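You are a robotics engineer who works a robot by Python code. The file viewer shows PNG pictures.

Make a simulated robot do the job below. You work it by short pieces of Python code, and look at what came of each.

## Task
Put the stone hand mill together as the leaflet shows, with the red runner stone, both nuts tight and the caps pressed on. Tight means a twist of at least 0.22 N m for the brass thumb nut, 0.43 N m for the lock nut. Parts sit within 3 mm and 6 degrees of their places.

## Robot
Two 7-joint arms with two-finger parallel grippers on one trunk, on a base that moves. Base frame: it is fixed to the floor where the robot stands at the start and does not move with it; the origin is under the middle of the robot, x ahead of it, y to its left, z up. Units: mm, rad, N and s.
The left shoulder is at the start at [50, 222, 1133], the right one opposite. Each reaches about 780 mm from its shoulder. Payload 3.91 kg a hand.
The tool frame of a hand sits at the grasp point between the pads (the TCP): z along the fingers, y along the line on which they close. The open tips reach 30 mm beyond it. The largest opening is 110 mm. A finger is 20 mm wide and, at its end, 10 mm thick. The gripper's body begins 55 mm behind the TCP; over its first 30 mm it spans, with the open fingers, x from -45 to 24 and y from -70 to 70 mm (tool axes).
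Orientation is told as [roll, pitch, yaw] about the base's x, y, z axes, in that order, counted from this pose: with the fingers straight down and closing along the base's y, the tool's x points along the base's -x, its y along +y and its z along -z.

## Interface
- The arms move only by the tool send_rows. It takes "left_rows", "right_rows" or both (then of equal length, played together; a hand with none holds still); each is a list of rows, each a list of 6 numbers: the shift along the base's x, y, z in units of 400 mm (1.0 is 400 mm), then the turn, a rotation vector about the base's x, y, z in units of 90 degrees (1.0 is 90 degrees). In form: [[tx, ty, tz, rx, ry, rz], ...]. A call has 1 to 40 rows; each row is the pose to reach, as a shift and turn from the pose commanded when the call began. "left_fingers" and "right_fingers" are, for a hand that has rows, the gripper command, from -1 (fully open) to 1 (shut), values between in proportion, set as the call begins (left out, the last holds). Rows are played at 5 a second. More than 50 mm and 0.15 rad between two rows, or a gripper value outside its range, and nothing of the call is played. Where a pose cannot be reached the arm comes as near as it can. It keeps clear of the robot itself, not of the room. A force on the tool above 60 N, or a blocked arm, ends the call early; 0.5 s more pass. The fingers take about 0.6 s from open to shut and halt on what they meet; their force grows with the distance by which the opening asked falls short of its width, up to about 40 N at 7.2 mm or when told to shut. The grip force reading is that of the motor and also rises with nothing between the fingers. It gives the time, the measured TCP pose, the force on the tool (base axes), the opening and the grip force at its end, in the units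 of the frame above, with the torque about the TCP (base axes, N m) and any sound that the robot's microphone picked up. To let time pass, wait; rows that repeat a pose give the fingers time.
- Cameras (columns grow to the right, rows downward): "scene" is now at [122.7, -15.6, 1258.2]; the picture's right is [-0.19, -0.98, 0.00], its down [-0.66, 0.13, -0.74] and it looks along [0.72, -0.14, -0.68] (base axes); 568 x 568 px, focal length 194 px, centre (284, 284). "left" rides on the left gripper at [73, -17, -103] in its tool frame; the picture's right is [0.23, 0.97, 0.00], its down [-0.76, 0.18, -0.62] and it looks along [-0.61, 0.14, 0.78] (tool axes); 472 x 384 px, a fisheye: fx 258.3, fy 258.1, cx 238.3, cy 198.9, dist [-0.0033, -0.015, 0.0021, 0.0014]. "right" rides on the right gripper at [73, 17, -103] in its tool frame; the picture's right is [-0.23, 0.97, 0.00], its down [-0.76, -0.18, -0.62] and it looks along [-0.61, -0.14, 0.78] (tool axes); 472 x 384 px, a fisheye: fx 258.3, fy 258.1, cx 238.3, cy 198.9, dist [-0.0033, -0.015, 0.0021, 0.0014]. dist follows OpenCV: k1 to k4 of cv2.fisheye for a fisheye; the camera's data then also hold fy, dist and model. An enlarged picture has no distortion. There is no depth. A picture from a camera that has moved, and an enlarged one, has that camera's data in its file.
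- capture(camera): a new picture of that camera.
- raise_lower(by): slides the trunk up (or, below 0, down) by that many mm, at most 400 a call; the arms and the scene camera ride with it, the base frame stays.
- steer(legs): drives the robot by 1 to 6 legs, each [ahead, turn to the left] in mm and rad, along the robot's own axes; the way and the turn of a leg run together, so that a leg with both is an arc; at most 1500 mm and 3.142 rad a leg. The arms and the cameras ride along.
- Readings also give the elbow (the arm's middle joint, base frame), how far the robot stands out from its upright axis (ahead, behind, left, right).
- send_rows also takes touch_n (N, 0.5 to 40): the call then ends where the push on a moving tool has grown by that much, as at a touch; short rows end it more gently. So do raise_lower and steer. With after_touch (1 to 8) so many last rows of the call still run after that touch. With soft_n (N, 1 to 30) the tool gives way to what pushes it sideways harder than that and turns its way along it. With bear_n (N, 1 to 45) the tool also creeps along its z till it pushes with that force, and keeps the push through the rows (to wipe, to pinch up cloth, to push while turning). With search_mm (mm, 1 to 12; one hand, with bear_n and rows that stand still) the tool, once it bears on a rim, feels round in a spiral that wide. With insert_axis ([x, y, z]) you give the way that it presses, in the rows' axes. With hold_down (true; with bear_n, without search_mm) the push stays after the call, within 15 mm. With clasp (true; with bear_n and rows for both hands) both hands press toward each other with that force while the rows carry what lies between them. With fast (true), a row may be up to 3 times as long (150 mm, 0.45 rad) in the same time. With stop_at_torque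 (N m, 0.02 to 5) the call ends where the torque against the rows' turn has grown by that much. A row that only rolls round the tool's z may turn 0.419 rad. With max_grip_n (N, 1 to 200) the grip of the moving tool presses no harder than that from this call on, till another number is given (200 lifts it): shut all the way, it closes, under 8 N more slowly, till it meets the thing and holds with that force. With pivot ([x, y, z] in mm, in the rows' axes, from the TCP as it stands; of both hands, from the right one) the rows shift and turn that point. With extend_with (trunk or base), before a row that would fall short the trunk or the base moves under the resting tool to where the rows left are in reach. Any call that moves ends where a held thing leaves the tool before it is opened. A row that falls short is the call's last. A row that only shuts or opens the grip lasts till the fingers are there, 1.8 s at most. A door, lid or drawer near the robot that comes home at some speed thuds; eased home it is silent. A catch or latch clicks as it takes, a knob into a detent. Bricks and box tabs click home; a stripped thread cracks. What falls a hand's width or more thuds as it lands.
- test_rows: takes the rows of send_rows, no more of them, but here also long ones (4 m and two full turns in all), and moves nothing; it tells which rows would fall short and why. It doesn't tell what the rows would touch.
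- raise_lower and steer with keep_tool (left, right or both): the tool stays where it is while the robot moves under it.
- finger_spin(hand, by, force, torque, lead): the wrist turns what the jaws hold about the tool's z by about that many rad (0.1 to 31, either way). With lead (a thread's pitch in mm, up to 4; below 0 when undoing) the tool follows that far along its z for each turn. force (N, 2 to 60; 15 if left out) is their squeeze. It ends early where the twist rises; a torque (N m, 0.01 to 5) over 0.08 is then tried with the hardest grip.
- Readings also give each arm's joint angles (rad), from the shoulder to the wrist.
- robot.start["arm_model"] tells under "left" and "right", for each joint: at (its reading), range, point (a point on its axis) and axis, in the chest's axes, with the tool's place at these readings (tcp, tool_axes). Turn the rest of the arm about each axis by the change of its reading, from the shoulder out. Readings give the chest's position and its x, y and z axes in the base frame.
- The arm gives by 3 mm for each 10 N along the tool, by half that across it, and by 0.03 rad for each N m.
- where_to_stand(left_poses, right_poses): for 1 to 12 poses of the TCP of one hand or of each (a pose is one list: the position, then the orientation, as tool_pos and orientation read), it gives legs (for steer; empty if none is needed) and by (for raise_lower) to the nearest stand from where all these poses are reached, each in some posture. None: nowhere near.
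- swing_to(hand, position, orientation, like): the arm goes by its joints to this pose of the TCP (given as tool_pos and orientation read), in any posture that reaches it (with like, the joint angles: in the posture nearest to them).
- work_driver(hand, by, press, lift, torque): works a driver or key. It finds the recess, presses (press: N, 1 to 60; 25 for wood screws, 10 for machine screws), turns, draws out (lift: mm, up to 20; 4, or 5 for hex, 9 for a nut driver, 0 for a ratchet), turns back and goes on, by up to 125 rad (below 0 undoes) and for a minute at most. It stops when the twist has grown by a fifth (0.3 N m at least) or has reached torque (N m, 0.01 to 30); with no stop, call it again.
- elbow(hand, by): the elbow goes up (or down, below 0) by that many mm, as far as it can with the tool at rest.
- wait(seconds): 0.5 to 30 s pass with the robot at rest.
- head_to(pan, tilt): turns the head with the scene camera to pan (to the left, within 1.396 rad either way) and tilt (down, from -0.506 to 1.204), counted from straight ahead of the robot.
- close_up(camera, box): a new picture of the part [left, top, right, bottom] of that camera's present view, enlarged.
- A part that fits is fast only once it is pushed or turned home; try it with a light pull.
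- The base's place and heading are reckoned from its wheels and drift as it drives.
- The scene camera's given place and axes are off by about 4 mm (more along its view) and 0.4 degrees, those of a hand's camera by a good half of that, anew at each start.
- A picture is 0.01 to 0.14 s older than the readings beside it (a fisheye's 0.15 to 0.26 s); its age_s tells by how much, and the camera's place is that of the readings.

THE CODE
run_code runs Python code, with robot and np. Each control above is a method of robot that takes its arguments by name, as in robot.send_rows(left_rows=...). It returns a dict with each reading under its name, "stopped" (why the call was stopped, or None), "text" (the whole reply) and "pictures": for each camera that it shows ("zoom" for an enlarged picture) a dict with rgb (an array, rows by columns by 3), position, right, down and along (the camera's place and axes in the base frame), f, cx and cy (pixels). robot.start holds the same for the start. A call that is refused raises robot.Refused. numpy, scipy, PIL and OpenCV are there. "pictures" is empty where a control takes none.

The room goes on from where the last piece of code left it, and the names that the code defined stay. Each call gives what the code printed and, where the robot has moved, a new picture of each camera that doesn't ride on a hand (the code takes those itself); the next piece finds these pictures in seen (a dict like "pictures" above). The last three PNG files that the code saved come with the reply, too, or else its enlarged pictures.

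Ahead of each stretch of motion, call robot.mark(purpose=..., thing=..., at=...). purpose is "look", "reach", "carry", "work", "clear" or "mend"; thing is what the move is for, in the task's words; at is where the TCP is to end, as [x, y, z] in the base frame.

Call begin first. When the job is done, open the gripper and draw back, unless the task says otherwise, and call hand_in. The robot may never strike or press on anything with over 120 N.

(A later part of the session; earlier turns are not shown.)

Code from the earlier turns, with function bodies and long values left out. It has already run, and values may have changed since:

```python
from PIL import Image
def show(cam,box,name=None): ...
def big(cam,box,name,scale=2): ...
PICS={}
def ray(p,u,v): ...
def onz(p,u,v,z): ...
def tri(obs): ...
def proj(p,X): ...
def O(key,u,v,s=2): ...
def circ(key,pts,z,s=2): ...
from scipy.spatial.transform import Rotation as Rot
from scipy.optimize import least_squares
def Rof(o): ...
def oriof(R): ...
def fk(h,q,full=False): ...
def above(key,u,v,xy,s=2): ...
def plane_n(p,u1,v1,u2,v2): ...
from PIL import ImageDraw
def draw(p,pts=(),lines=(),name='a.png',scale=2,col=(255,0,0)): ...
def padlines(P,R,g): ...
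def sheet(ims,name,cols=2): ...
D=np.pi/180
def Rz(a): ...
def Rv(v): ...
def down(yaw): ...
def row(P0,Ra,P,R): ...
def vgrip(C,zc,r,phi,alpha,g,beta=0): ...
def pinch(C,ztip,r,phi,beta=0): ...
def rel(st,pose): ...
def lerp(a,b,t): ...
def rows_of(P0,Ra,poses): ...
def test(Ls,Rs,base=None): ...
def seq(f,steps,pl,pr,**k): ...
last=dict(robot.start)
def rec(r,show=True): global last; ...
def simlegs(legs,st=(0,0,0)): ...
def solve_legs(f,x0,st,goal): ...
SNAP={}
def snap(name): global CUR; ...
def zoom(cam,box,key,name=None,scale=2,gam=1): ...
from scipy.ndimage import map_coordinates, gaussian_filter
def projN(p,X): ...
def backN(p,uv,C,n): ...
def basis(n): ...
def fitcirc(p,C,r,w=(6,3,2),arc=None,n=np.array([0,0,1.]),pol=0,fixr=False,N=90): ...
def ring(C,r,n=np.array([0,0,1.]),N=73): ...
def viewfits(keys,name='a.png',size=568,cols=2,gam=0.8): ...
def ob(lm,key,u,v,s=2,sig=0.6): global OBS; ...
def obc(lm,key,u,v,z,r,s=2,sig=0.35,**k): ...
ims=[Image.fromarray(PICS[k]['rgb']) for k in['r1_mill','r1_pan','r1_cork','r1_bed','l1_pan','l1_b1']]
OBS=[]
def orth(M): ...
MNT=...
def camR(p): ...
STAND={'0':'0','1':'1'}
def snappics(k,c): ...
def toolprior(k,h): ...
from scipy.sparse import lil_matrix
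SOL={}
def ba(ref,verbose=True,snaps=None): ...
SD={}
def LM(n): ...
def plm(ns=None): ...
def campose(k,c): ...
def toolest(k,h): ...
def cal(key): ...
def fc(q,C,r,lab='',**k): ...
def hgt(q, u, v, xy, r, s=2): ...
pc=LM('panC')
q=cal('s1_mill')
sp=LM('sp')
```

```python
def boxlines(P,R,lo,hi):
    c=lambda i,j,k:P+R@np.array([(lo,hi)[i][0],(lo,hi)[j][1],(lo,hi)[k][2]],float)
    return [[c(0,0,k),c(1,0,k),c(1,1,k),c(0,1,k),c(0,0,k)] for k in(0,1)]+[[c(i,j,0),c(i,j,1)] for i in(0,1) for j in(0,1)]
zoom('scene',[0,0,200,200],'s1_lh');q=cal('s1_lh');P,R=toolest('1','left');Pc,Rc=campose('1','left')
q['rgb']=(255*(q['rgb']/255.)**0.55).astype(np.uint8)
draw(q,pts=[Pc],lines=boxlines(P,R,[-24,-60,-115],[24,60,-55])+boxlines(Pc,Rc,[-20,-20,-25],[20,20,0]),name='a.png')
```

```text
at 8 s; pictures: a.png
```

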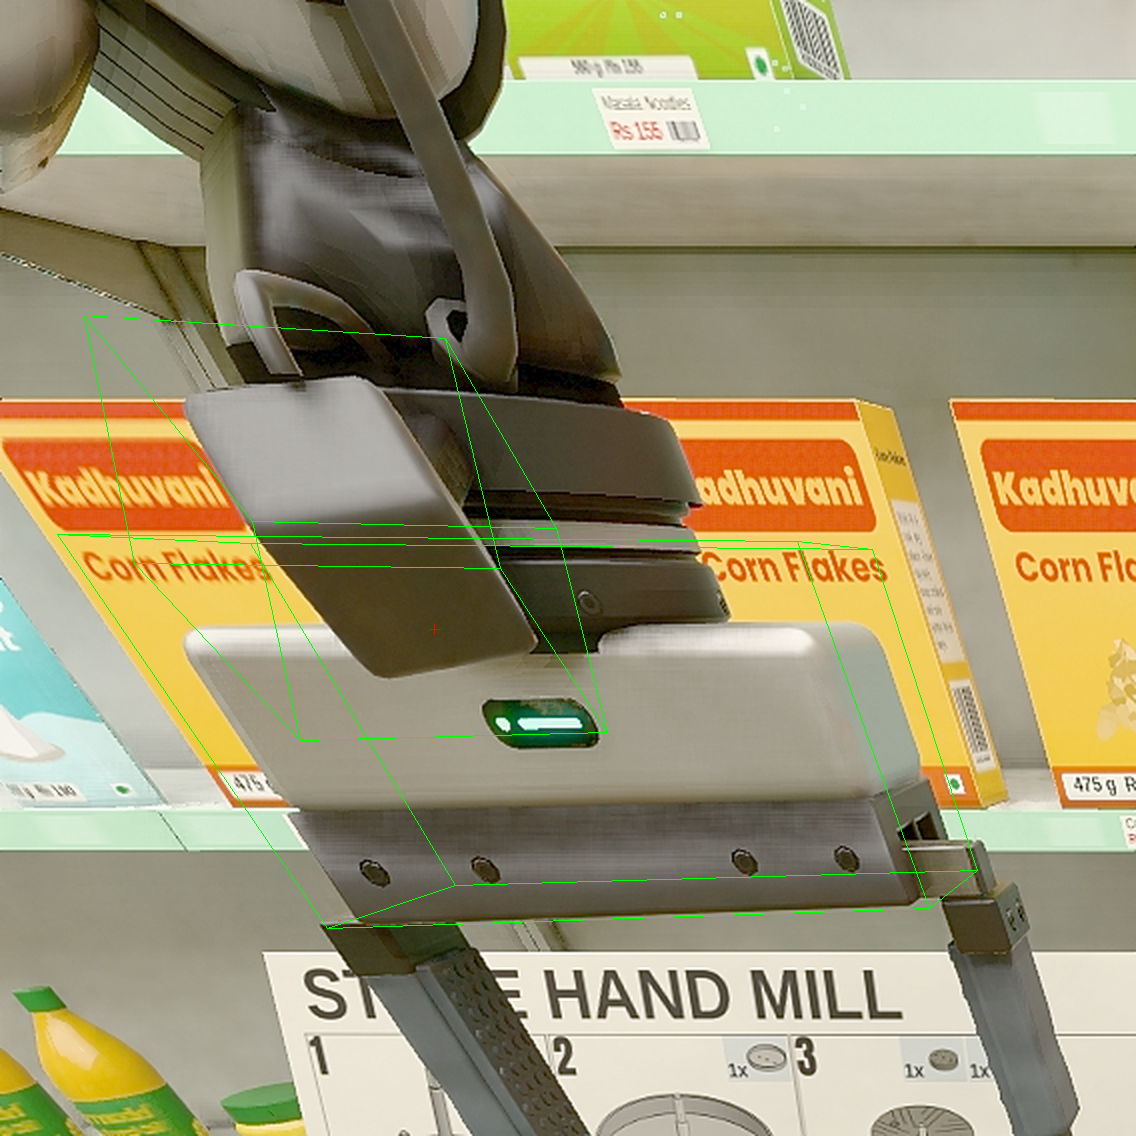

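```python
from scipy.ndimage import gaussian_filter1d
from scipy.spatial import cKDTree
def boxpts(lo,hi,st=6):
    ax=[np.linspace(l,h,max(2,int((h-l)/st)+1)) for l,h in zip(lo,hi)];G=np.stack(np.meshgrid(*ax,indexing='ij'),-1).reshape(-1,3)
    return G[(np.isclose(G,lo)|np.isclose(G,hi)).any(1)]
def cylpts(c,r,z0,z1,st=6,cap=True):
    out=[ring([c[0],c[1],z],r,N=max(8,int(6.3*r/st))) for z in np.linspace(z0,z1,max(2,int((z1-z0)/st)+1))]
    if cap: out+=[ring([c[0],c[1],z1],q,N=max(6,int(6.3*q/st))) for q in np.arange(st,r,st)]
    return np.vstack(out)
def handpts(h,g,fing=True):
    sg=-1 if h=='left' else 1
    L=[boxpts([-45,-57,-105],[24,57,-55]),boxpts([45,sg*17-16,-140],[95,sg*17+16,-95]),cylpts([0,0],42,-230,-105,10,False)]
    for s in(1,-1):
        y=lambda a,b:sorted([s*(g/2+a),s*(g/2+b)])
        L.append(boxpts([-10,y(0,16)[0],-70],[10,y(0,16)[1],-10],5))
        if fing: L+=[boxpts([-10,y(0,16)[0],-10],[10,y(0,16)[1],8],3),boxpts([-10,y(0,10)[0],8],[10,y(0,10)[1],30],2.5)]
    return np.vstack(L)
def world(h,g,pose,fing=True): return handpts(h,g,fing)@pose[1].T+pose[0]
def clear(Ls,Rs,gl,gr,obst={},fing=True):
    out={}
    for i in range(len(Ls or Rs)):
        A=world('left',gl,Ls[i] if Ls else CMD['left'],fing);B=world('right',gr,Rs[i] if Rs else CMD['right'],fing)
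        d={'hands':cKDTree(A).query(B)[0].min()}
        for n,T in obst.items():
            T=cKDTree(T)
            if Ls:d['L-'+n]=T.query(A)[0].min()
            if Rs:d['R-'+n]=T.query(B)[0].min()
        for n,v in d.items():
            if n not in out or v<out[n][0]: out[n]=(round(float(v),1),i)
    return out
def dense(way,rnd=25):
    Ps=[way[0][0]];Qs=[Rot.from_matrix(way[0][1]).as_quat()]
    for (Pa,Ra),(Pb,Rb) in zip(way[:-1],way[1:]):
        v=Rot.from_matrix(Rb@Ra.T).as_rotvec();n=max(1,int(np.hypot(np.linalg.norm(np.array(Pb)-Pa),300*np.linalg.norm(v))/1.0))
        t=np.arange(1,n+1)/n;Ps+=list(np.array(Pa)+np.outer(t,np.array(Pb)-Pa));Qs+=list((Rot.from_rotvec(np.outer(t,v))*Rot.from_matrix(Ra)).as_quat())
    Ps=np.array(Ps,float);Qs=np.array(Qs)
    for i in range(1,len(Qs)):
        if Qs[i]@Qs[i-1]<0:Qs[i]*=-1
    if rnd and len(way)>2:
        def sm(A):
            m=min(len(A)-1,int(4*rnd));B=np.vstack([2*A[0]-A[m:0:-1],A,2*A[-1]-A[-2:-m-2:-1]]);return gaussian_filter1d(B,rnd/2,axis=0,mode='nearest')[m:m+len(A)]
        Ps,Qs=sm(Ps),sm(Qs)
    return Ps,Qs
def ease(n,a=0.25):
    t=np.linspace(0,1,400);v=np.clip(np.minimum(t,1-t)/a,0.08,1);v=np.sin(v*np.pi/2);s=np.cumsum(v);s=(s-s[0])/(s[-1]-s[0]);return np.interp(np.arange(1,n+1)/n,t,s)
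def sample(dn,ss):
    Ps,Qs=dn;x=np.linspace(0,1,len(Ps));f=lambda A:np.c_[tuple(np.interp(ss,x,A[:,j]) for j in range(A.shape[1]))]
    return list(zip(f(Ps),Rot.from_quat(f(Qs)).as_matrix()))
def plan(left=None,right=None,step=38,rnd=25,nmin=2):
    dn={h:dense([CMD[h]]+w,rnd) for h,w in(('left',left),('right',right)) if w}
    n=min(40,max(nmin,int(np.ceil(max(len(d[0]) for d in dn.values())*1.23/step))))
    o={h:sample(d,ease(n)) for h,d in dn.items()};return o.get('left'),o.get('right')
def fing(g): return float(np.clip(1-2*g/110,-1,1))
def go(Ls=None,Rs=None,gl=None,gr=None,show=True,**k):
    kw=dict(k)
    if Ls: kw['left_rows']=rows_of(*CMD['left'],Ls)
    if Rs: kw['right_rows']=rows_of(*CMD['right'],Rs)
    if gl is not None: kw['left_fingers']=fing(gl)
    if gr is not None: kw['right_fingers']=fing(gr)
    r=rec(robot.send_rows(**kw),show)
    head=r['text'].split('\nt:')[0]
    extra=[l for l in r['text'].split('\n') if not l.startswith(('t:','left_','right_','trunk','robot x','stands','chest','head'))]
    if extra: print('  >>',' | '.join(extra))
    for h,X in(('left',Ls),('right',Rs)):
        if X:
            CMD[h]=X[-1] if not r['stopped'] else meas(h)
            if show: print('  err',h,(meas(h)[0]-X[-1][0]).round(1),Rot.from_matrix(meas(h)[1]@X[-1][1].T).as_rotvec().round(3))
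    return r
def meas(h): return np.array(last[h+'_tool_pos']),Rof(last[h+'_orientation'])
def up(pose,dz): return (pose[0]+np.array([0,0,dz] if np.isscalar(dz) else dz),pose[1])
CMD={h:toolest('1',h) for h in('left','right')}
q=cal('s0_b');a=onz(q,937/2,250/2,820);print(a)
TH=3.7*D;ex=np.array([np.cos(TH),np.sin(TH),0]);ey=np.array([-np.sin(TH),np.cos(TH),0]);ez=np.array([0,0,1.])
zoom('scene',[150,150,310,320],'s1_leafedge');q=cal('s1_leafedge')
leaf=np.vstack([a+ey*y+ex*(8+0.5*s)+ez*(68+0.866*s) for y in np.arange(0,420,8) for s in np.arange(0,320,8)]+[a+ey*y+ex*x+ez*z for y in np.arange(0,420,8) for x in np.arange(0,170,8) for z in(70,)])
draw(q,lines=[[a,a+ez*68,a+ex*8+ez*68,a+ex*168+ez*345,a+ex*168+ez*345+ey*100]],name='a.png',scale=1)
pan=LM('panC');pan[0]-=0.2
gL=pinch(pan,844,98,162*D);gR=pinch(pan,844,98,-40*D,10*D)
Ls,Rs=plan(left=[(np.array([745,-150,1110.]),down(35*D)),(np.array([790,-250,1010.]),down(65*D)),up(gL,80),up(gL,42)],
           right=[(np.array([830,-440,1140.]),down(-40*D)),(np.array([960,-390,1020.]),Rv(np.array([np.cos(-40*D),np.sin(-40*D),0])*8*D)@down(-115*D)),up(gR,80),up(gR,42)])
spin=cylpts(LM('sp'),6,838,958,4)
print(len(Ls),clear(Ls,Rs,26,26,{'leaf':leaf,'spin':spin}),clear([gL],[gR],26,26,{'leaf':leaf}))
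print(test(Ls+[gL],Rs+[gR],CMD))
```

```text
[ 821.9883225  -179.00111018  820.        ]
30 {'hands': (70.0, 29), 'L-leaf': (53.1, 29), 'R-leaf': (145.8, 21), 'L-spin': (97.6, 29), 'R-spin': (223.4, 4)} {'hands': (70.0, 0), 'L-leaf': (44.4, 0), 'R-leaf': (147.6, 0)}
every row is in reach
at 8 s; pictures: scene, a.png
```

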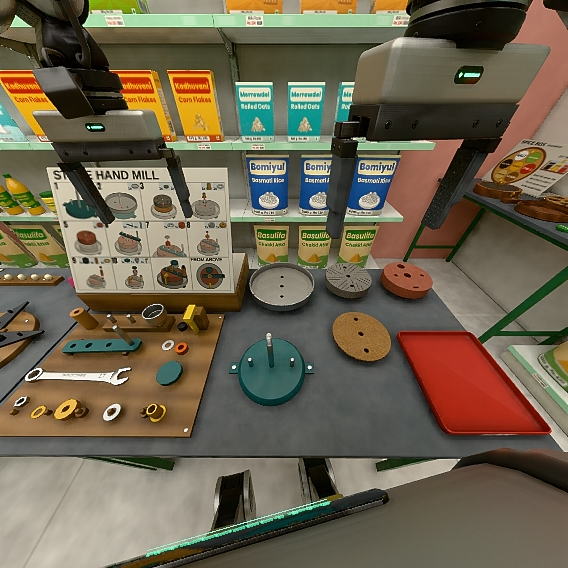

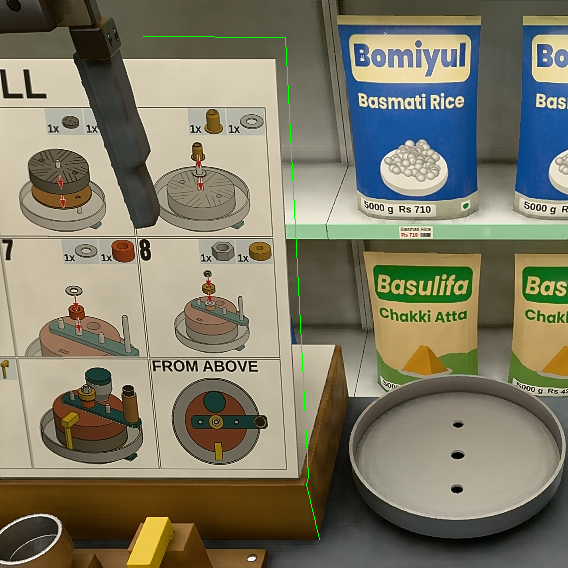

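```python
robot.mark(purpose='reach',thing='flour pan',at=[float(v) for v in gL[0].round()])
r=go(Ls,Rs,26,26)
print(r['left_joint angles'],r['right_joint angles'],r['left_elbow'],r['right_elbow'])
def newsnap(n,stand):
    snap(n);STAND[n]=stand
def full(c,name=None):
    p=robot.capture(camera=c)['pictures'][c];p['snap']=CUR;p['cam']=c;PICS[c[0]+CUR]=p
    im=Image.fromarray((255*(p['rgb']/255.)**0.8).astype(np.uint8)).resize((708,576),Image.LANCZOS)
    if name: im.save(name)
    return im
newsnap('2','1');sheet([full('left'),full('right')],'a.png')
```

```text
t 14.2 stopped: None | base [351.0, -340.9, 0.256] chest [352.8, -340.6, 1134.2]
  left [824.9, -260.3, 915.4] [-0.004, -0.001, 1.252] F [-0.2, 0.7, 0.3] T [0.02, 0.0, 0.01] open 26.3 0.1
  right [989.5, -359.2, 913.7] [0.003, 0.17, -2.267] F [0.1, -1.1, 0.1] T [0.02, -0.03, 0.0] open 25.8 0.0
  >> left joints allow a turn about the tool's z of: [1.92, -4.189] | right joints allow a turn about the tool's z of: [3.142, -2.793]
  err left [ 0.6  2.1 -0.6] [-0.    -0.004 -0.005]
  err right [ 0.3  0.4 -1.8] [-0.005  0.001  0.001]
[1.815, -0.03, -2.051, 1.223, -1.155, 1.216, -1.025] [1.662, 0.403, -1.908, 0.965, -1.314, 1.206, -0.099] [631.5, -65.8, 1196.9] [753.9, -570.5, 1152.7]
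at 14 s; pictures: scene, a.png
```

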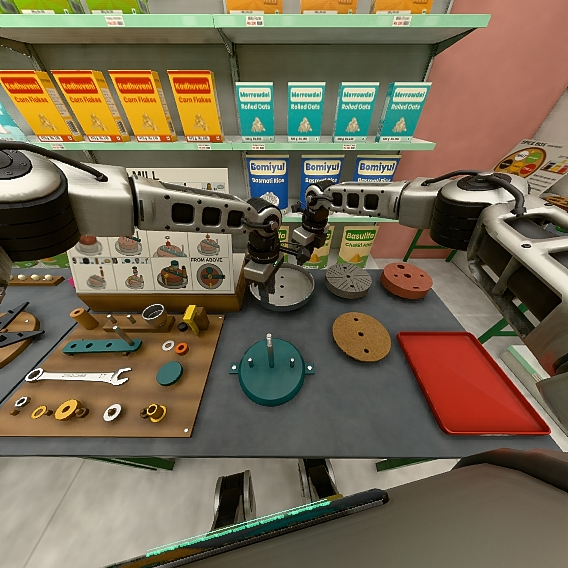

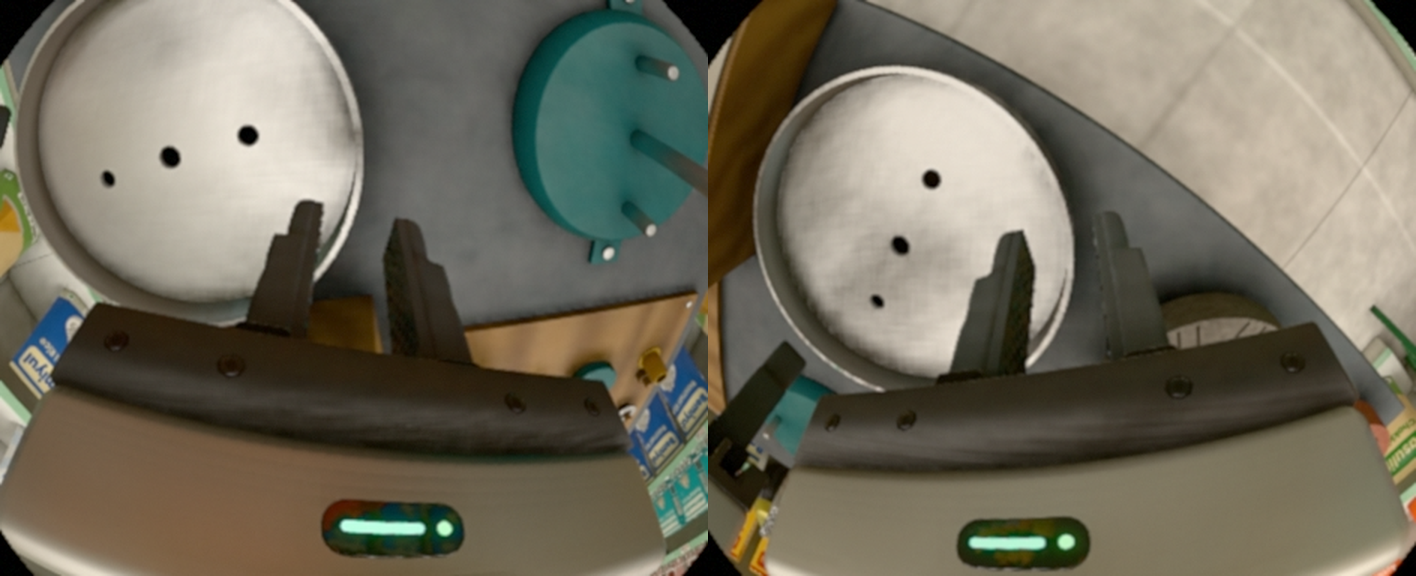

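```python
BASEP={}
def basepic(c):
    if c[0]+CUR not in PICS:
        p=robot.capture(camera=c)['pictures'][c];p['snap']=CUR;p['cam']=c;PICS[c[0]+CUR]=p
    return cal(c[0]+CUR)
def look(c,X,half,key=None,minpx=None):
    """enlarged, calibrated picture of the ball of radius half (mm) round X"""
    b=basepic(c);X=np.array(X,float);uv=proj(b,X);H,W=b['rgb'].shape[:2]
    if (X-b['position'])@b['along']<0 or not(1<uv[0]<W-1 and 1<uv[1]<H-1): return None
    hp=max(max(np.abs(proj(b,X+half*v)-uv).max() for v in(b['right'],b['down'],-b['right'],-b['down'])),minpx or(30 if c=='scene' else 20))
    box=[max(0,uv[0]-hp),max(0,uv[1]-hp),min(W,uv[0]+hp),min(H,uv[1]+hp)]
    key=key or '%s%s_%d'%(c[0],CUR,len(PICS));zoom(c,box,key);q=cal(key);q['key']=key;return q
def tile(q,size=236,pts=(),lines=(),lab='',gam=0.8):
    z=dict(q);z['rgb']=(255*(q['rgb']/255.)**gam).astype(np.uint8)
    im=draw(z,pts=pts,lines=[ring(*f) for f in q.get('fits',[])]+list(lines),name=None,scale=size/q['rgb'].shape[1]);ImageDraw.Draw(im).text((3,3),lab,fill=(255,255,0));return im
RAD={'sp':4,'pinL':3.35,'pinR':3.35,'lugL':4.4,'lugR':4.4,'panC':6.3,'panN':5.5,'panF':5.5,'corkC':6.5,'corkN':5.6,'corkF':5.6,'bedC':6.5,'bedN':5.6,'bedF':5.6,'redC':10.5,'redL':5.4,'redR':5.4,'redFeed':11.7,'rivBR':3.3,'rivTR':3.3,'rivTL':3.3,'pin1':3.4,'pin2':3.4,'post':3.6,'hole1':5.4,'hole2':6.4,'hole3':5.4,'wash1':14,'wash2':14,'bwash':11,'orange':13,'handle':5.4,'bush':6.3,'thumb':5}
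def pxmm(q,X): return q['f']/((X-q['position'])@q['along'])
def auto(cams,lms,tol=2.5,pos={},tiles=None,add=True):
    T=[] if tiles is None else tiles;out={}
    for c in cams:
        for lm in lms:
            X=pos[lm] if lm in pos else LM(lm);r=RAD[lm];q=look(c,X,r*1.6+tol+3)
            if q is None: continue
            k=pxmm(q,X)
            try: f=fitcirc(q,X,r,w=(min(tol,r*.8)*k,max(2,.8*k),max(1.5,.35*k)),pol=POL.get(lm,0))
            except Exception as e: continue
            ok=f['inl']>0.5 and abs(f['r']-r)<0.45 and np.linalg.norm(f['C']-X)<tol*1.6
            print(' ',c,lm,'off',(f['C']-X)[:2].round(1),'d',round(2*f['r'],1),'inl',round(f['inl'],2),'' if ok else 'REJ')
            if ok:
                out[c,lm]=(q,f)
                if add: ob(lm,q['key'],*f['uv'],s=1,sig=max(0.4,0.1*k))
            T.append(tile(q,lab='%s %s %s'%(c,lm,'' if ok else 'REJ')))
    if tiles is None and T: sheet(T,'a.png',6)
    return out
POL={'sp':-1,'pinL':-1,'pinR':-1,'lugL':-1,'lugR':-1,'pin1':-1,'pin2':-1,'post':-1}
T=[]
auto(['left'],['panN','panC','panF','pinL','pinR','lugL'],tiles=T);auto(['right'],['panN','panC','panF'],tiles=T);auto(['scene'],['sp','pinL','pinR','corkC','redC'],tiles=T)
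sheet(T,'a.png',5)
ba('1');plm(['panN','panC','panF','sp','pinL','pinR'])
for h in CMD: print(h,(toolest('2',h)[0]-CMD[h][0]).round(1),Rot.from_matrix(toolest('2',h)[1]@CMD[h][1].T).as_rotvec().round(4))
```

```text
left panN off [-0.5 -0. ] d 10.2 inl 0.38 REJ
  left panC off [-1.4 -0.1] d 11.3 inl 0.38 REJ
  left panF off [-2.2 -0.1] d 8.8 inl 0.38 REJ
  left pinL off [-0.8 -0.9] d 6.1 inl 0.36 REJ
  left pinR off [ 0.4 -1.6] d 7.7 inl 0.37 REJ
  left lugL off [ 1.1 -2.1] d 12.1 inl 0.3 REJ
  right panN off [-2.7 -0.2] d 9.6 inl 0.37 REJ
  right panC off [-0.2 -1.1] d 11.7 inl 0.22 REJ
  right panF off [2.4 1.5] d 11.2 inl 0.94 
  scene sp off [0.5 0.2] d 7.9 inl 1.0 
  scene pinL off [0.1 0. ] d 6.7 inl 0.97 
  scene pinR off [0.2 0. ] d 6.7 inl 0.98 
  scene corkC off [0.5 0. ] d 13.1 inl 1.0 
  scene redC off [0.5 0.4] d 20.9 inl 1.0 
rms 0.68 bad [('@left:c++', 'tip_scene_90', np.float64(3.8))]
M:scene [ 3.7386  0.7666 -4.3028 -0.0015 -0.0006 -0.0025] [0.67   0.696  0.7434 0.0014 0.0012 0.0011]
M:left [ 1.2196  1.7824  0.8226 -0.0018  0.0005  0.0054] [0.2513 0.3472 0.4855 0.0016 0.0013 0.0011]
M:right [-0.0123 -1.9154 -0.8452  0.0014  0.0028 -0.0008] [0.2481 0.348  0.4996 0.0014 0.0012 0.0012]
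corner [ 9.5951  0.7799 29.963 ] [0.0966 0.1408 0.3866]
s0 [ 23.1171 -46.0378 -63.9903] [0.284  0.2521 0.4551]
s1 [ 23.1967 -25.2776 -63.9354] [0.2705 0.2194 0.452 ]
s2 [ 23.1435  25.153  -64.0227] [0.2672 0.1988 0.4504]
s3 [ 23.1292  45.8689 -64.0602] [0.277  0.2161 0.4515]
T:0 [-7.3176 -5.1171  0.0005] [0.8849 0.803  0.0008]
pinL [ 659.8 -243.9  865.1] [0.6 0.5 0.9]
pinR [ 665.7 -333.7  865.3] [0.5 0.4 0.9]
sp [ 663.1 -288.9  957.2] [0.5 0.4 0.8]
panN [ 873.9 -294.8  838.5] [0.7 0.5 1.1]
panC [ 918.9 -291.8  838.5] [0.8 0.5 1.1]
panF [ 964.2 -288.7  838.1] [0.5 0.4 1. ]
left [ 0.   0.6 -0.3] [-0.0001 -0.0049 -0.0032]
right [-0.3  0.5 -1.4] [-0.0052  0.0012  0.0014]
at 14 s; pictures: a.png
```

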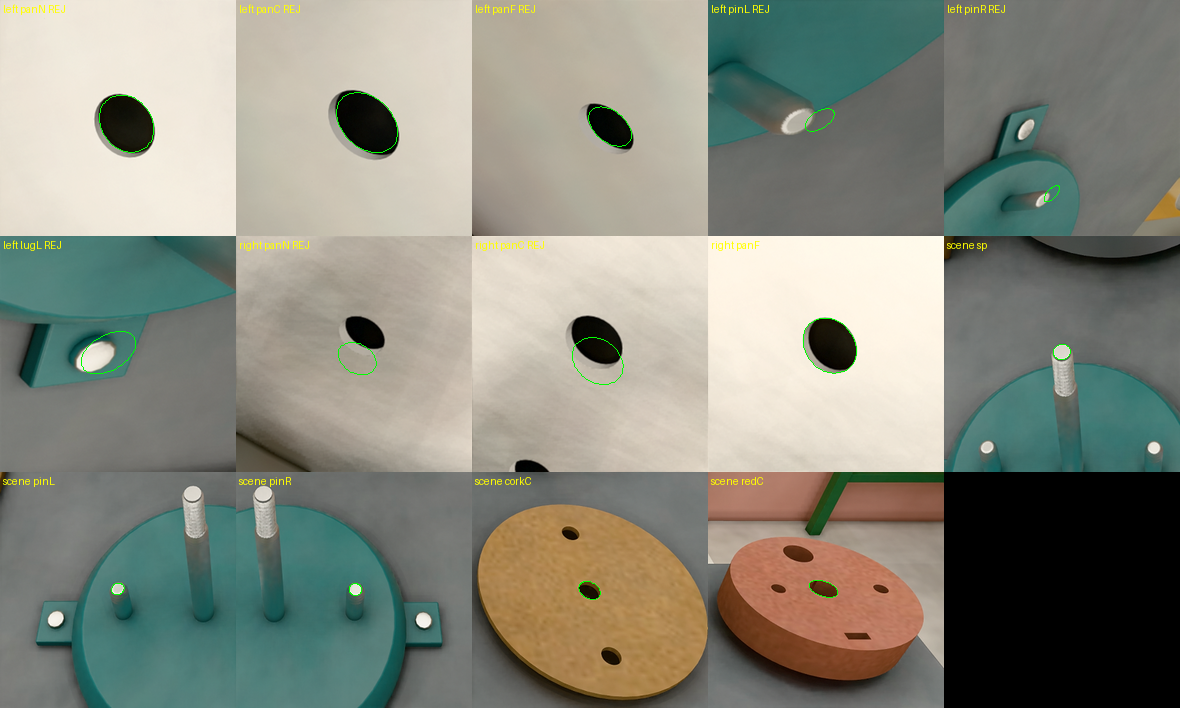

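```python
def hough(p,C,r,tol,arc=None,pol=0,n=np.array([0,0,1.])):
    if 'g' not in p: p['g']=gaussian_filter(np.sqrt(p['rgb'].astype(np.float32)),(0.7,0.7,0))
    if 'gx' not in p:
        g=gaussian_filter(p['g'],(1,1,0));p['gy'],p['gx']=np.gradient(g,axis=(0,1))
    a,b=basis(n);C=np.array(C,float);th=np.linspace(0,2*np.pi,64,endpoint=False)
    if arc is not None:
        d=p['position']-C;t0=np.arctan2(d@b,d@a);th=np.concatenate([t0+np.linspace(x*D,y*D,max(8,int((y-x)/5))) for x,y in arc])
    U=np.outer(np.cos(th),a)+np.outer(np.sin(th),b);T=np.outer(-np.sin(th),a)+np.outer(np.cos(th),b)
    uv=projN(p,C+r*U);t=projN(p,C+r*U+0.01*T)-uv;nn=np.c_[t[:,1],-t[:,0]];nn/=np.linalg.norm(nn,axis=1)[:,None]
    nn*=np.sign(((projN(p,C+(r+.01)*U)-uv)*nn).sum(1))[:,None]
    k=p['f']/((C-p['position'])@p['along']);m=tol*k;s=np.arange(-m,m+.1,max(1,m/35));dx,dy=np.meshgrid(s,s);dx,dy=dx.ravel(),dy.ravel()
    H,W=p['g'].shape[:2];X=np.clip((uv[None,:,0]+dx[:,None]).astype(int),0,W-1);Y=np.clip((uv[None,:,1]+dy[:,None]).astype(int),0,H-1)
    G=p['gx'][Y,X]*nn[None,:,0,None]+p['gy'][Y,X]*nn[None,:,1,None]
    M=np.linalg.norm(G,axis=-1) if pol==0 else np.maximum(pol*G.sum(-1),0)
    i=np.sqrt(M).sum(1).argmax();return backN(p,projN(p,C)+[dx[i],dy[i]],C,n)[0]
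ARC={'panC':[(-95,95)],'panN':[(-95,95)],'panF':[(-95,95)]}
def find(q,X,r,tol,arc=None,pol=0,fixr=None,n=np.array([0,0,1.])):
    k=pxmm(q,X);C=hough(q,X,r,tol,arc,pol,n)
    return fitcirc(q,C,r,w=(max(2,.45*k),max(1.5,.25*k)),pol=pol,arc=arc,fixr=(arc is not None) if fixr is None else fixr,n=n)
def auto(cams,lms,tol=4,pos={},tiles=None,add=True,quiet=False):
    T=[] if tiles is None else tiles;out={}
    for c in cams:
        for lm in lms:
            X=pos[lm] if lm in pos else LM(lm);r=RAD[lm];q=look(c,X,r*1.3+tol+3)
            if q is None: continue
            k=pxmm(q,X)
            try: f=find(q,X,r,tol,ARC.get(lm),POL.get(lm,0))
            except Exception as e: continue
            ok=f['med']<max(0.55,0.07*k) and abs(f['r']-r)<0.45
            if not quiet or not ok: print(' ',c,lm,'off',(f['C']-X)[:2].round(1),'d',round(2*f['r'],1),'med',round(f['med'],2),'' if ok else 'REJ')
            if ok:
                out[c,lm]=(q,f)
                if add: ob(lm,q['key'],*f['uv'],s=1,sig=max(0.4,0.1*k))
            T.append(tile(q,lab='%s %s %s'%(c,lm,'' if ok else 'REJ')))
    if tiles is None and T: sheet(T,'a.png',6)
    return out
OBS=[o for o in OBS if not(PICS[o[1]]['snap']=='2' and PICS[o[1]]['cam']!='scene')]
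T=[]
auto(['left'],['panN','panC','panF','pinL','pinR','lugL'],tiles=T);auto(['right'],['panN','panC','panF'],tiles=T)
sheet(T,'a.png',5)
ba('1');plm(['panN','panC','panF','sp','pinL','pinR'])
for h in CMD: print(h,(toolest('2',h)[0]-CMD[h][0]).round(1),Rot.from_matrix(toolest('2',h)[1]@CMD[h][1].T).as_rotvec().round(4))
```

```text
left panN off [-1.  -0.1] d 11.0 med 0.3 
  left panC off [-1.6 -0.2] d 12.6 med 0.34 
  left panF off [-2.  -0.1] d 11.0 med 0.19 
  left pinL off [ 3. -1.] d 6.9 med 0.48 
  left pinR off [2.9 0.6] d 6.8 med 0.18 
  left lugL off [ 2.5 -1.4] d 8.8 med 0.37 
  right panN off [2.5 0.1] d 11.0 med 0.08 
  right panC off [ 1.7 -0. ] d 12.6 med 0.18 
  right panF off [ 0.1 -0. ] d 11.0 med 0.17 
rms 0.69 bad [('@left:c++', 'tip_scene_90', np.float64(4.0))]
M:scene [ 3.805   1.0846 -4.7571 -0.003  -0.0013 -0.0018] [0.6577 0.6657 0.7267 0.0011 0.0011 0.0011]
M:left [ 0.874   1.8775  0.5344 -0.0017  0.0027  0.0064] [0.2271 0.3214 0.4659 0.0013 0.0011 0.001 ]
M:right [-0.1033 -1.6729 -1.0719  0.0028  0.0032 -0.0008] [0.2377 0.3206 0.4879 0.0011 0.0011 0.0012]
corner [ 9.61    0.8686 29.9827] [0.0973 0.1354 0.3862]
s0 [ 23.0548 -46.2539 -64.1202] [0.271  0.2405 0.4522]
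s1 [ 23.123  -25.4682 -64.0861] [0.2582 0.2098 0.4487]
s2 [ 23.0807  25.0749 -64.2354] [0.2559 0.1954 0.4451]
s3 [ 23.0791  45.8302 -64.3005] [0.2662 0.2136 0.445 ]
T:0 [-5.8233 -6.0818  0.0007] [0.787  0.7469 0.0007]
pinL [ 659.3 -243.3  863.1] [0.4 0.4 0.6]
pinR [ 665.3 -333.4  863.1] [0.4 0.4 0.6]
sp [ 662.7 -288.5  955.7] [0.4 0.4 0.7]
panN [ 874.1 -294.3  835.9] [0.4 0.3 0.7]
panC [ 919.1 -291.4  836.2] [0.4 0.3 0.7]
panF [ 963.8 -288.4  836.6] [0.4 0.4 0.8]
left [0.2 0.5 0.4] [-0.     -0.0046 -0.003 ]
right [-0.1  0.4 -1.1] [-0.0052  0.0013  0.0016]
at 14 s; pictures: a.png
```

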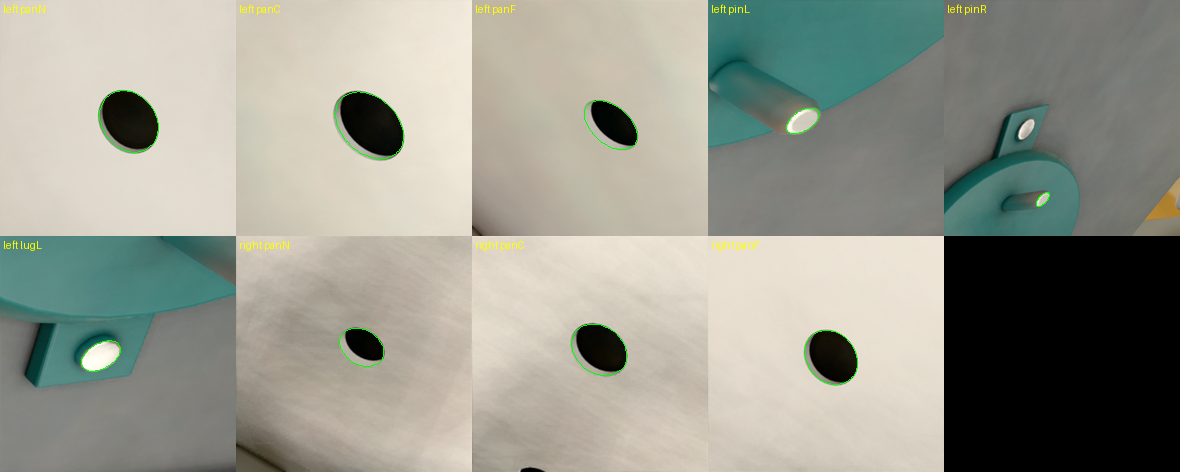

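```python
pan=LM('panC');T=[]
for c,box in [('left',[10,0,250,215]),('right',[25,35,255,265])]:
    zoom(c,box,c[0]+'2_rim');q=cal(c[0]+'2_rim')
    T.append(tile(q,size=700,lines=[ring(pan+[0,0,21],99.7),ring(pan+[0,0,21],97.2)]))
sheet(T,'a.png')
T=[]
for c,ph in [('left',162),('right',-40)]:
    X=pan+[98*np.cos(ph*D),98*np.sin(ph*D),21];q=look(c,X,25)
    T.append(tile(q,size=600,lines=[ring(pan+[0,0,21],99.7,N=300),ring(pan+[0,0,21],97.2,N=300)]))
sheet(T,'b.png')
```

```text
at 14 s; pictures: a.png, b.png
```

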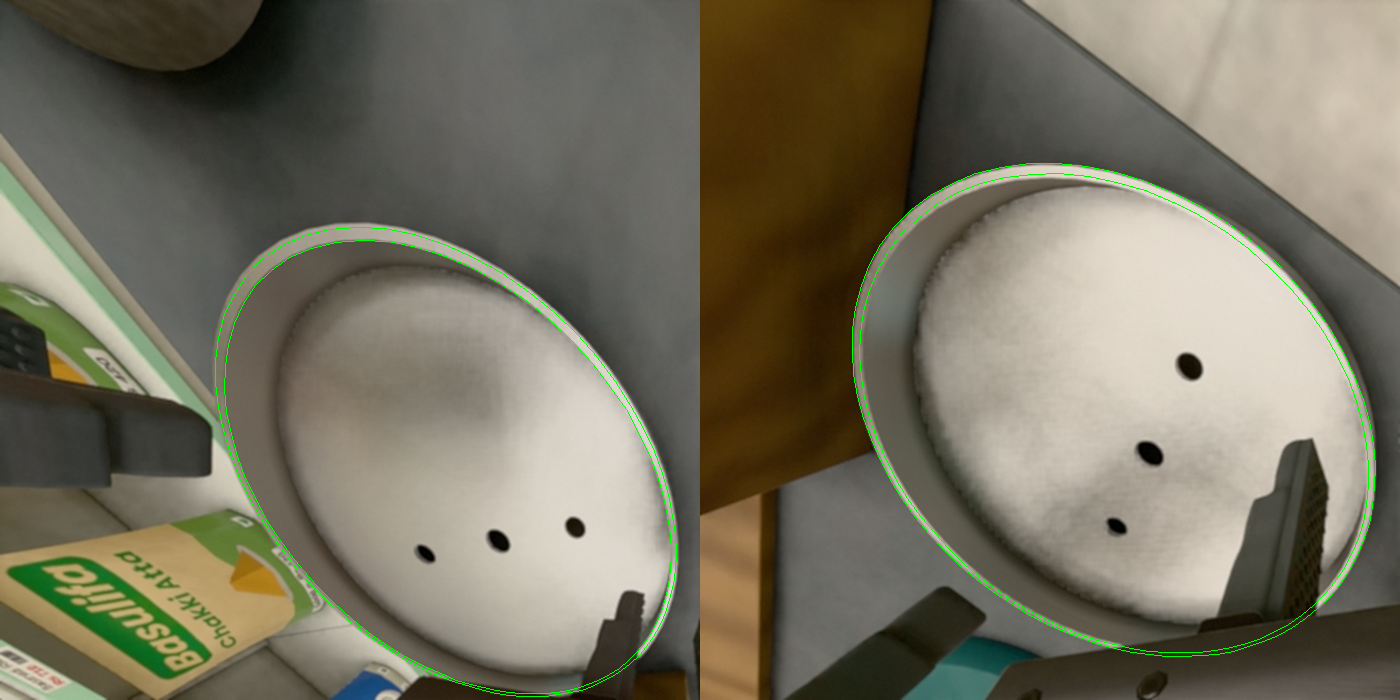

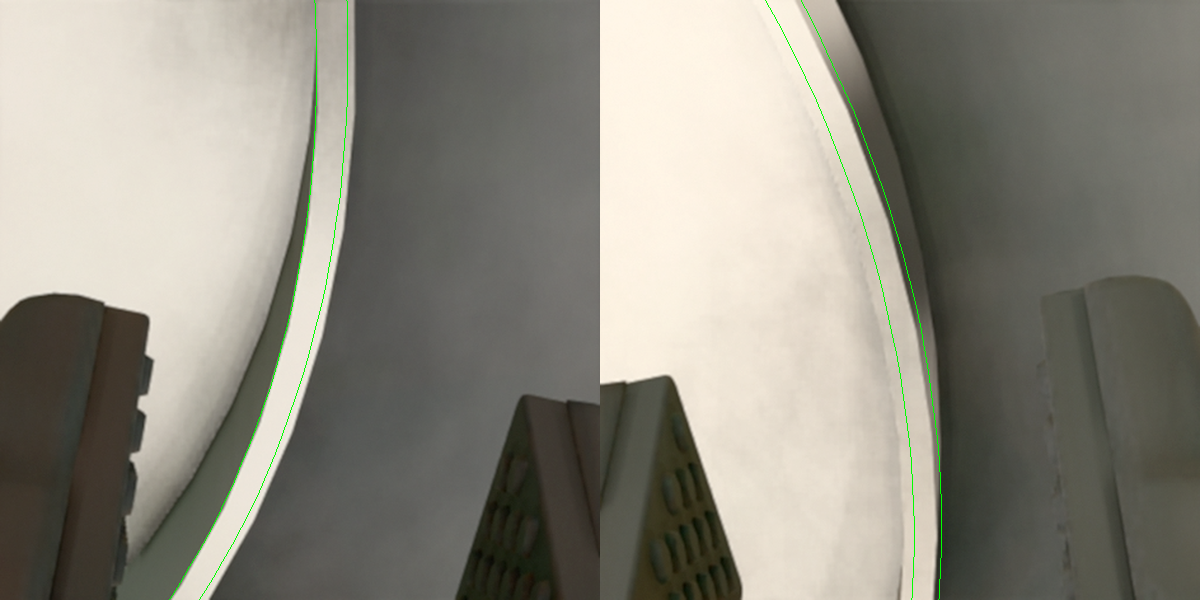

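```python
pan=LM('panC')+[-0.3,0.1,0]
def errof(h): return toolest(CUR,h)[0]-CMD[h][0]
gL=up(pinch(pan,842,98.2,162*D),-errof('left'));gR=up(pinch(pan,843,98.2,-40*D,10*D),-errof('right'))
Ls,Rs=plan([gL],[gR],step=12)
r=go(Ls,Rs)
if not r['stopped']:
    r=go([gL],[gR],0,0)
newsnap('3','1')
```

```text
t 15.6 stopped: None | base [351.1, -340.9, 0.256] chest [352.7, -340.6, 1134.2]
  left [825.0, -260.7, 871.8] [-0.004, -0.001, 1.252] F [0.0, -0.2, -0.1] T [-0.01, -0.02, 0.0] open 26.3 0.0
  right [991.0, -357.2, 872.6] [0.004, 0.171, -2.266] F [0.2, -0.3, -0.5] T [0.0, 0.01, 0.0] open 25.8 0.0
  >> left joints allow a turn about the tool's z of: [1.92, -4.189] | right joints allow a turn about the tool's z of: [3.142, -2.793]
  err left [-0.2  0.7  0.2] [-0.    -0.004 -0.005]
  err right [ 0.2  1.5 -1.1] [-0.005 -0.001  0.002]
t 16.2 stopped: None | base [351.0, -341.0, 0.256] chest [352.7, -340.7, 1134.1]
  left [824.8, -261.6, 870.9] [-0.003, -0.003, 1.256] F [0.2, -1.5, -0.1] T [0.01, 0.04, 0.01] open 1.4 40.4
  right [991.2, -356.9, 872.4] [0.003, 0.177, -2.273] F [-0.2, 0.5, 0.8] T [-0.07, -0.16, -0.26] open 3.4 39.9
  >> left joints allow a turn about the tool's z of: [1.92, -4.189] | right joints allow a turn about the tool's z of: [3.142, -2.793]
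  err left [-0.4 -0.2 -0.7] [ 0.002 -0.004 -0.001]
  err right [ 0.4  1.8 -1.3] [-0.    -0.004 -0.005]
at 16 s; pictures: scene
```

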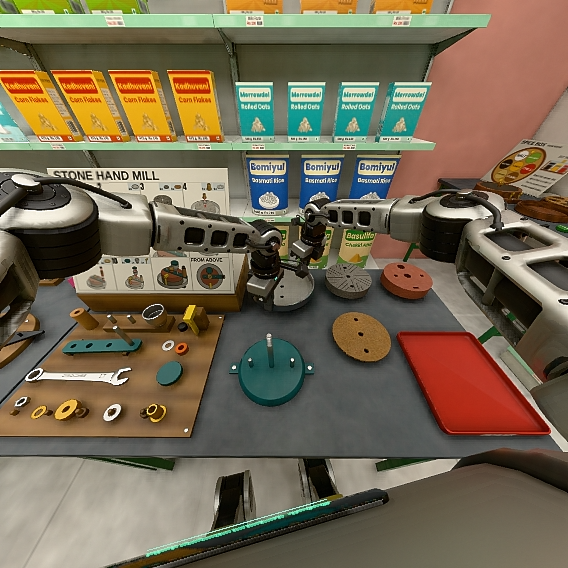

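```python
def attach(C,R=np.eye(3),hands=('left','right')):
    global HELD
    HELD={h:(R.T@(CMD[h][0]-C),R.T@CMD[h][1]) for h in hands}
def objpose():
    h=list(HELD)[-1];R=CMD[h][1]@HELD[h][1].T;return CMD[h][0]-R@HELD[h][0],R
def handsat(poses): return [[(P+R@HELD[h][0],R@HELD[h][1]) for P,R in poses] if h in HELD else None for h in('left','right')]
def cplan(way,step=25,rnd=25,nmin=2):
    dn=dense([objpose()]+way,rnd);n=min(40,max(nmin,int(np.ceil(len(dn[0])*1.23/step))));return handsat(sample(dn,ease(n)))
attach(pan)
robot.mark(purpose='carry',thing='flour pan',at=[696,-196,871])
Ls,Rs=cplan([(pan+[-2,-3,50],np.eye(3)),(pan+[-25,-8,142],np.eye(3))],step=20)
print(len(Ls));r=go(Ls,Rs)
newsnap('4','1');sheet([full('left'),full('right')],'a.png')
```

```text
9
t 18.4 stopped: None | base [351.1, -340.9, 0.256] chest [351.6, -341.0, 1131.1]
  left [800.7, -269.4, 1013.8] [-0.001, -0.001, 1.253] F [1.5, -2.9, -0.9] T [-0.03, 0.1, -0.06] open 1.4 40.2
  right [965.6, -365.7, 1014.4] [0.003, 0.175, -2.273] F [-0.4, 2.6, -2.1] T [-0.06, -0.08, -0.3] open 3.4 39.6
  >> left joints allow a turn about the tool's z of: [2.094, -4.363] | right joints allow a turn about the tool's z of: [3.142, -2.967]
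  err left [ 0.5 -0.   0.2] [ 0.001 -0.001 -0.004]
  err right [-0.2  1.  -1.3] [-0.002 -0.003 -0.005]
at 18 s; pictures: scene, a.png
```

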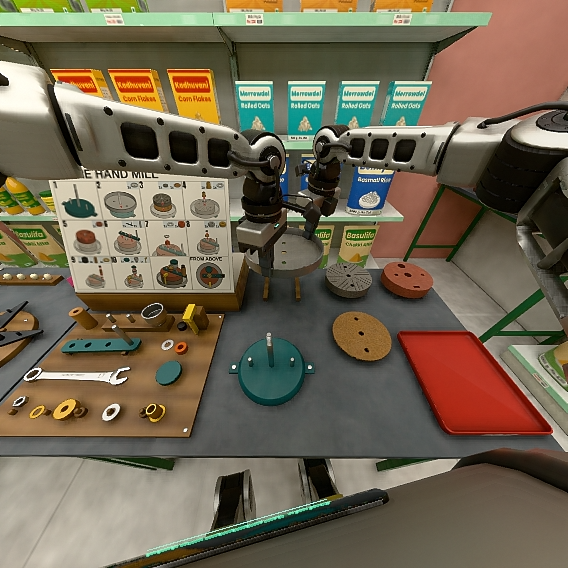

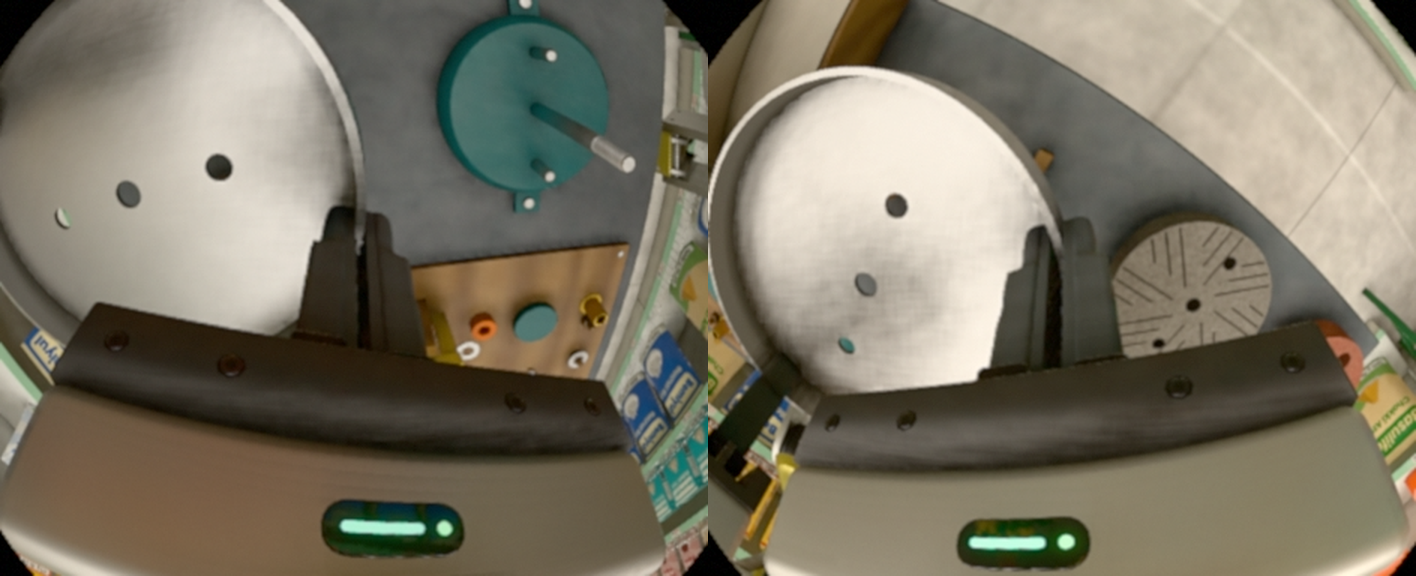

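```python
T=[]
auto(['left'],['sp','pinL','pinR','lugL','rivBR','orange','wash2'],tiles=T,quiet=True);auto(['right'],['bedC','bedN','bedF'],tiles=T,quiet=True);auto(['scene'],['sp','pinL','pinR','corkC','bedC','redC','wash2','rivBR'],tiles=T,quiet=True)
sheet(T,'a.png',6);ba('1',False);plm(['sp','pinL','pinR','corkC','bedC','redC','wash2','rivBR'])
def base(): 
    b=last['robot x, y, heading'];return np.array([b[0],b[1],0.]),b[2]
def drive(legs,**k):
    (b0,t0)=base();m0={h:meas(h) for h in CMD};r=rec(robot.steer(legs=legs,**k));b1,t1=base();Q=Rz(t1-t0)
    for h in CMD:
        if k.get('keep_tool') in(h,'both'): continue
        CMD[h]=(Q@(CMD[h][0]-b0)+b1,Q@CMD[h][1]);print('  err',h,(meas(h)[0]-CMD[h][0]).round(1))
    return r
r=drive([[-100,-0.08]])
newsnap('5','5')
```

```text
rms 0.71 bad [('@left:c++', 'tip_scene_90', np.float64(4.0))]
pinL [ 659.3 -243.4  863.9] [0.4 0.3 0.6]
pinR [ 665.3 -333.5  863.9] [0.4 0.3 0.6]
sp [ 662.4 -288.7  956.9] [0.3 0.3 0.5]
rivBR [ 537.2 -146.   827.1] [0.5 0.5 0.6]
corkC [ 756.9 -503.2  838.6] [0.5 0.4 0.8]
bedC [ 952.8 -500.2  862.2] [0.5 0.4 0.8]
redC [ 964.7 -684.9  866.4] [1.5 1.2 1.3]
wash2 [698.6 -27.6 828. ] [0.4 0.5 0.6]
t 19.8 stopped: None | base [256.5, -360.9, 0.173] chest [254.5, -362.6, 1130.5]
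  left [705.8, -328.0, 1015.1] [-0.003, 0.001, 1.172] F [1.3, -2.7, -1.3] T [-0.09, 0.02, -0.04] open 1.4 39.9
  right [862.3, -437.4, 1015.3] [0.002, 0.175, -2.354] F [-1.5, 2.7, -2.1] T [-0.08, -0.14, -0.25] open 3.4 39.8
  err left [-4.1 -1.1  1.5]
  err right [-4.6  0.2 -0.4]
at 20 s; pictures: scene, a.png
```

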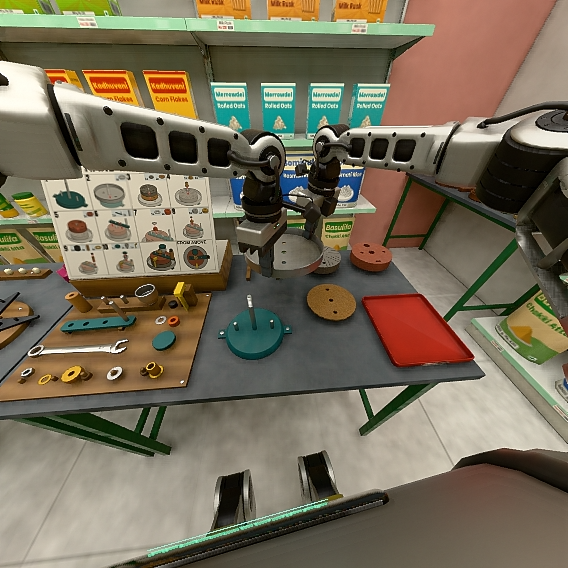

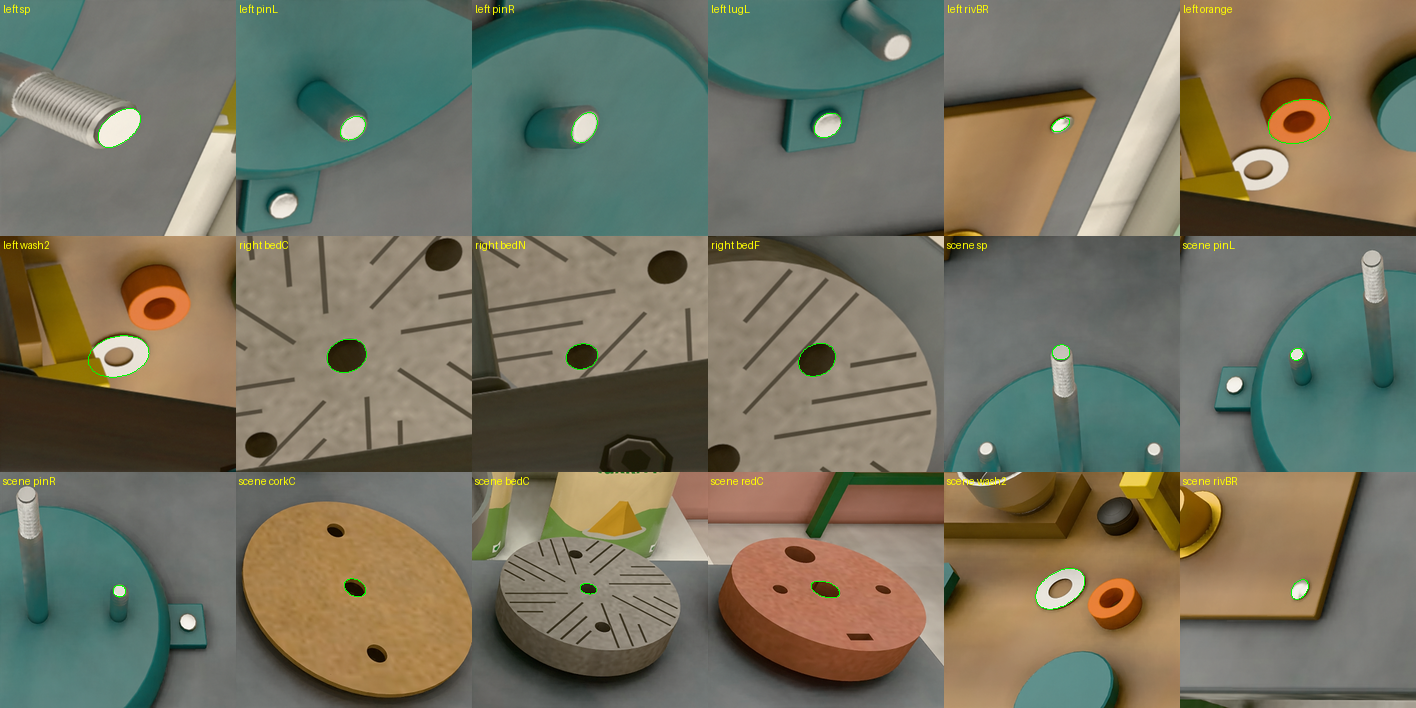

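```python
r=robot.capture(camera='scene');print([k for k in r if k!='pictures']);print(r['text'])
print(r['pictures']['scene']['position'],seen['scene']['position'],last['pictures']['scene']['position'] if last.get('pictures') else None)
T=[]
auto(['scene'],['sp','pinL','pinR','lugL','lugR','corkC','corkN','redC','wash2','rivBR','post','wash1'],tiles=T,tol=7,quiet=True)
sheet(T,'a.png',6);ba('5',False);print(SOL['T:1']);plm(['sp','pinL','pinR','corkC'])
sheet([full('left'),full('right')],'b.png')
```

```text
['stopped', 'text', 'taken']
taken
[ 377.1 -357.1 1256.3] [ 377.1 -357.1 1256.3] None
  scene post off [0.4 0.1] d 8.2 med 0.3 REJ
rms 0.71 bad [('@left:c++', 'tip_scene_90', np.float64(4.0))]
[-0.38020602  0.17851912  0.00042402]
pinL [ 659.7 -243.6  863.9] [0.9 0.9 0.6]
pinR [ 665.6 -333.7  863.9] [0.9 0.9 0.6]
sp [ 662.8 -288.9  956.9] [0.9 0.9 0.5]
corkC [ 757.3 -503.4  838.5] [0.9 0.9 0.8]
at 20 s; pictures: a.png, b.png
```

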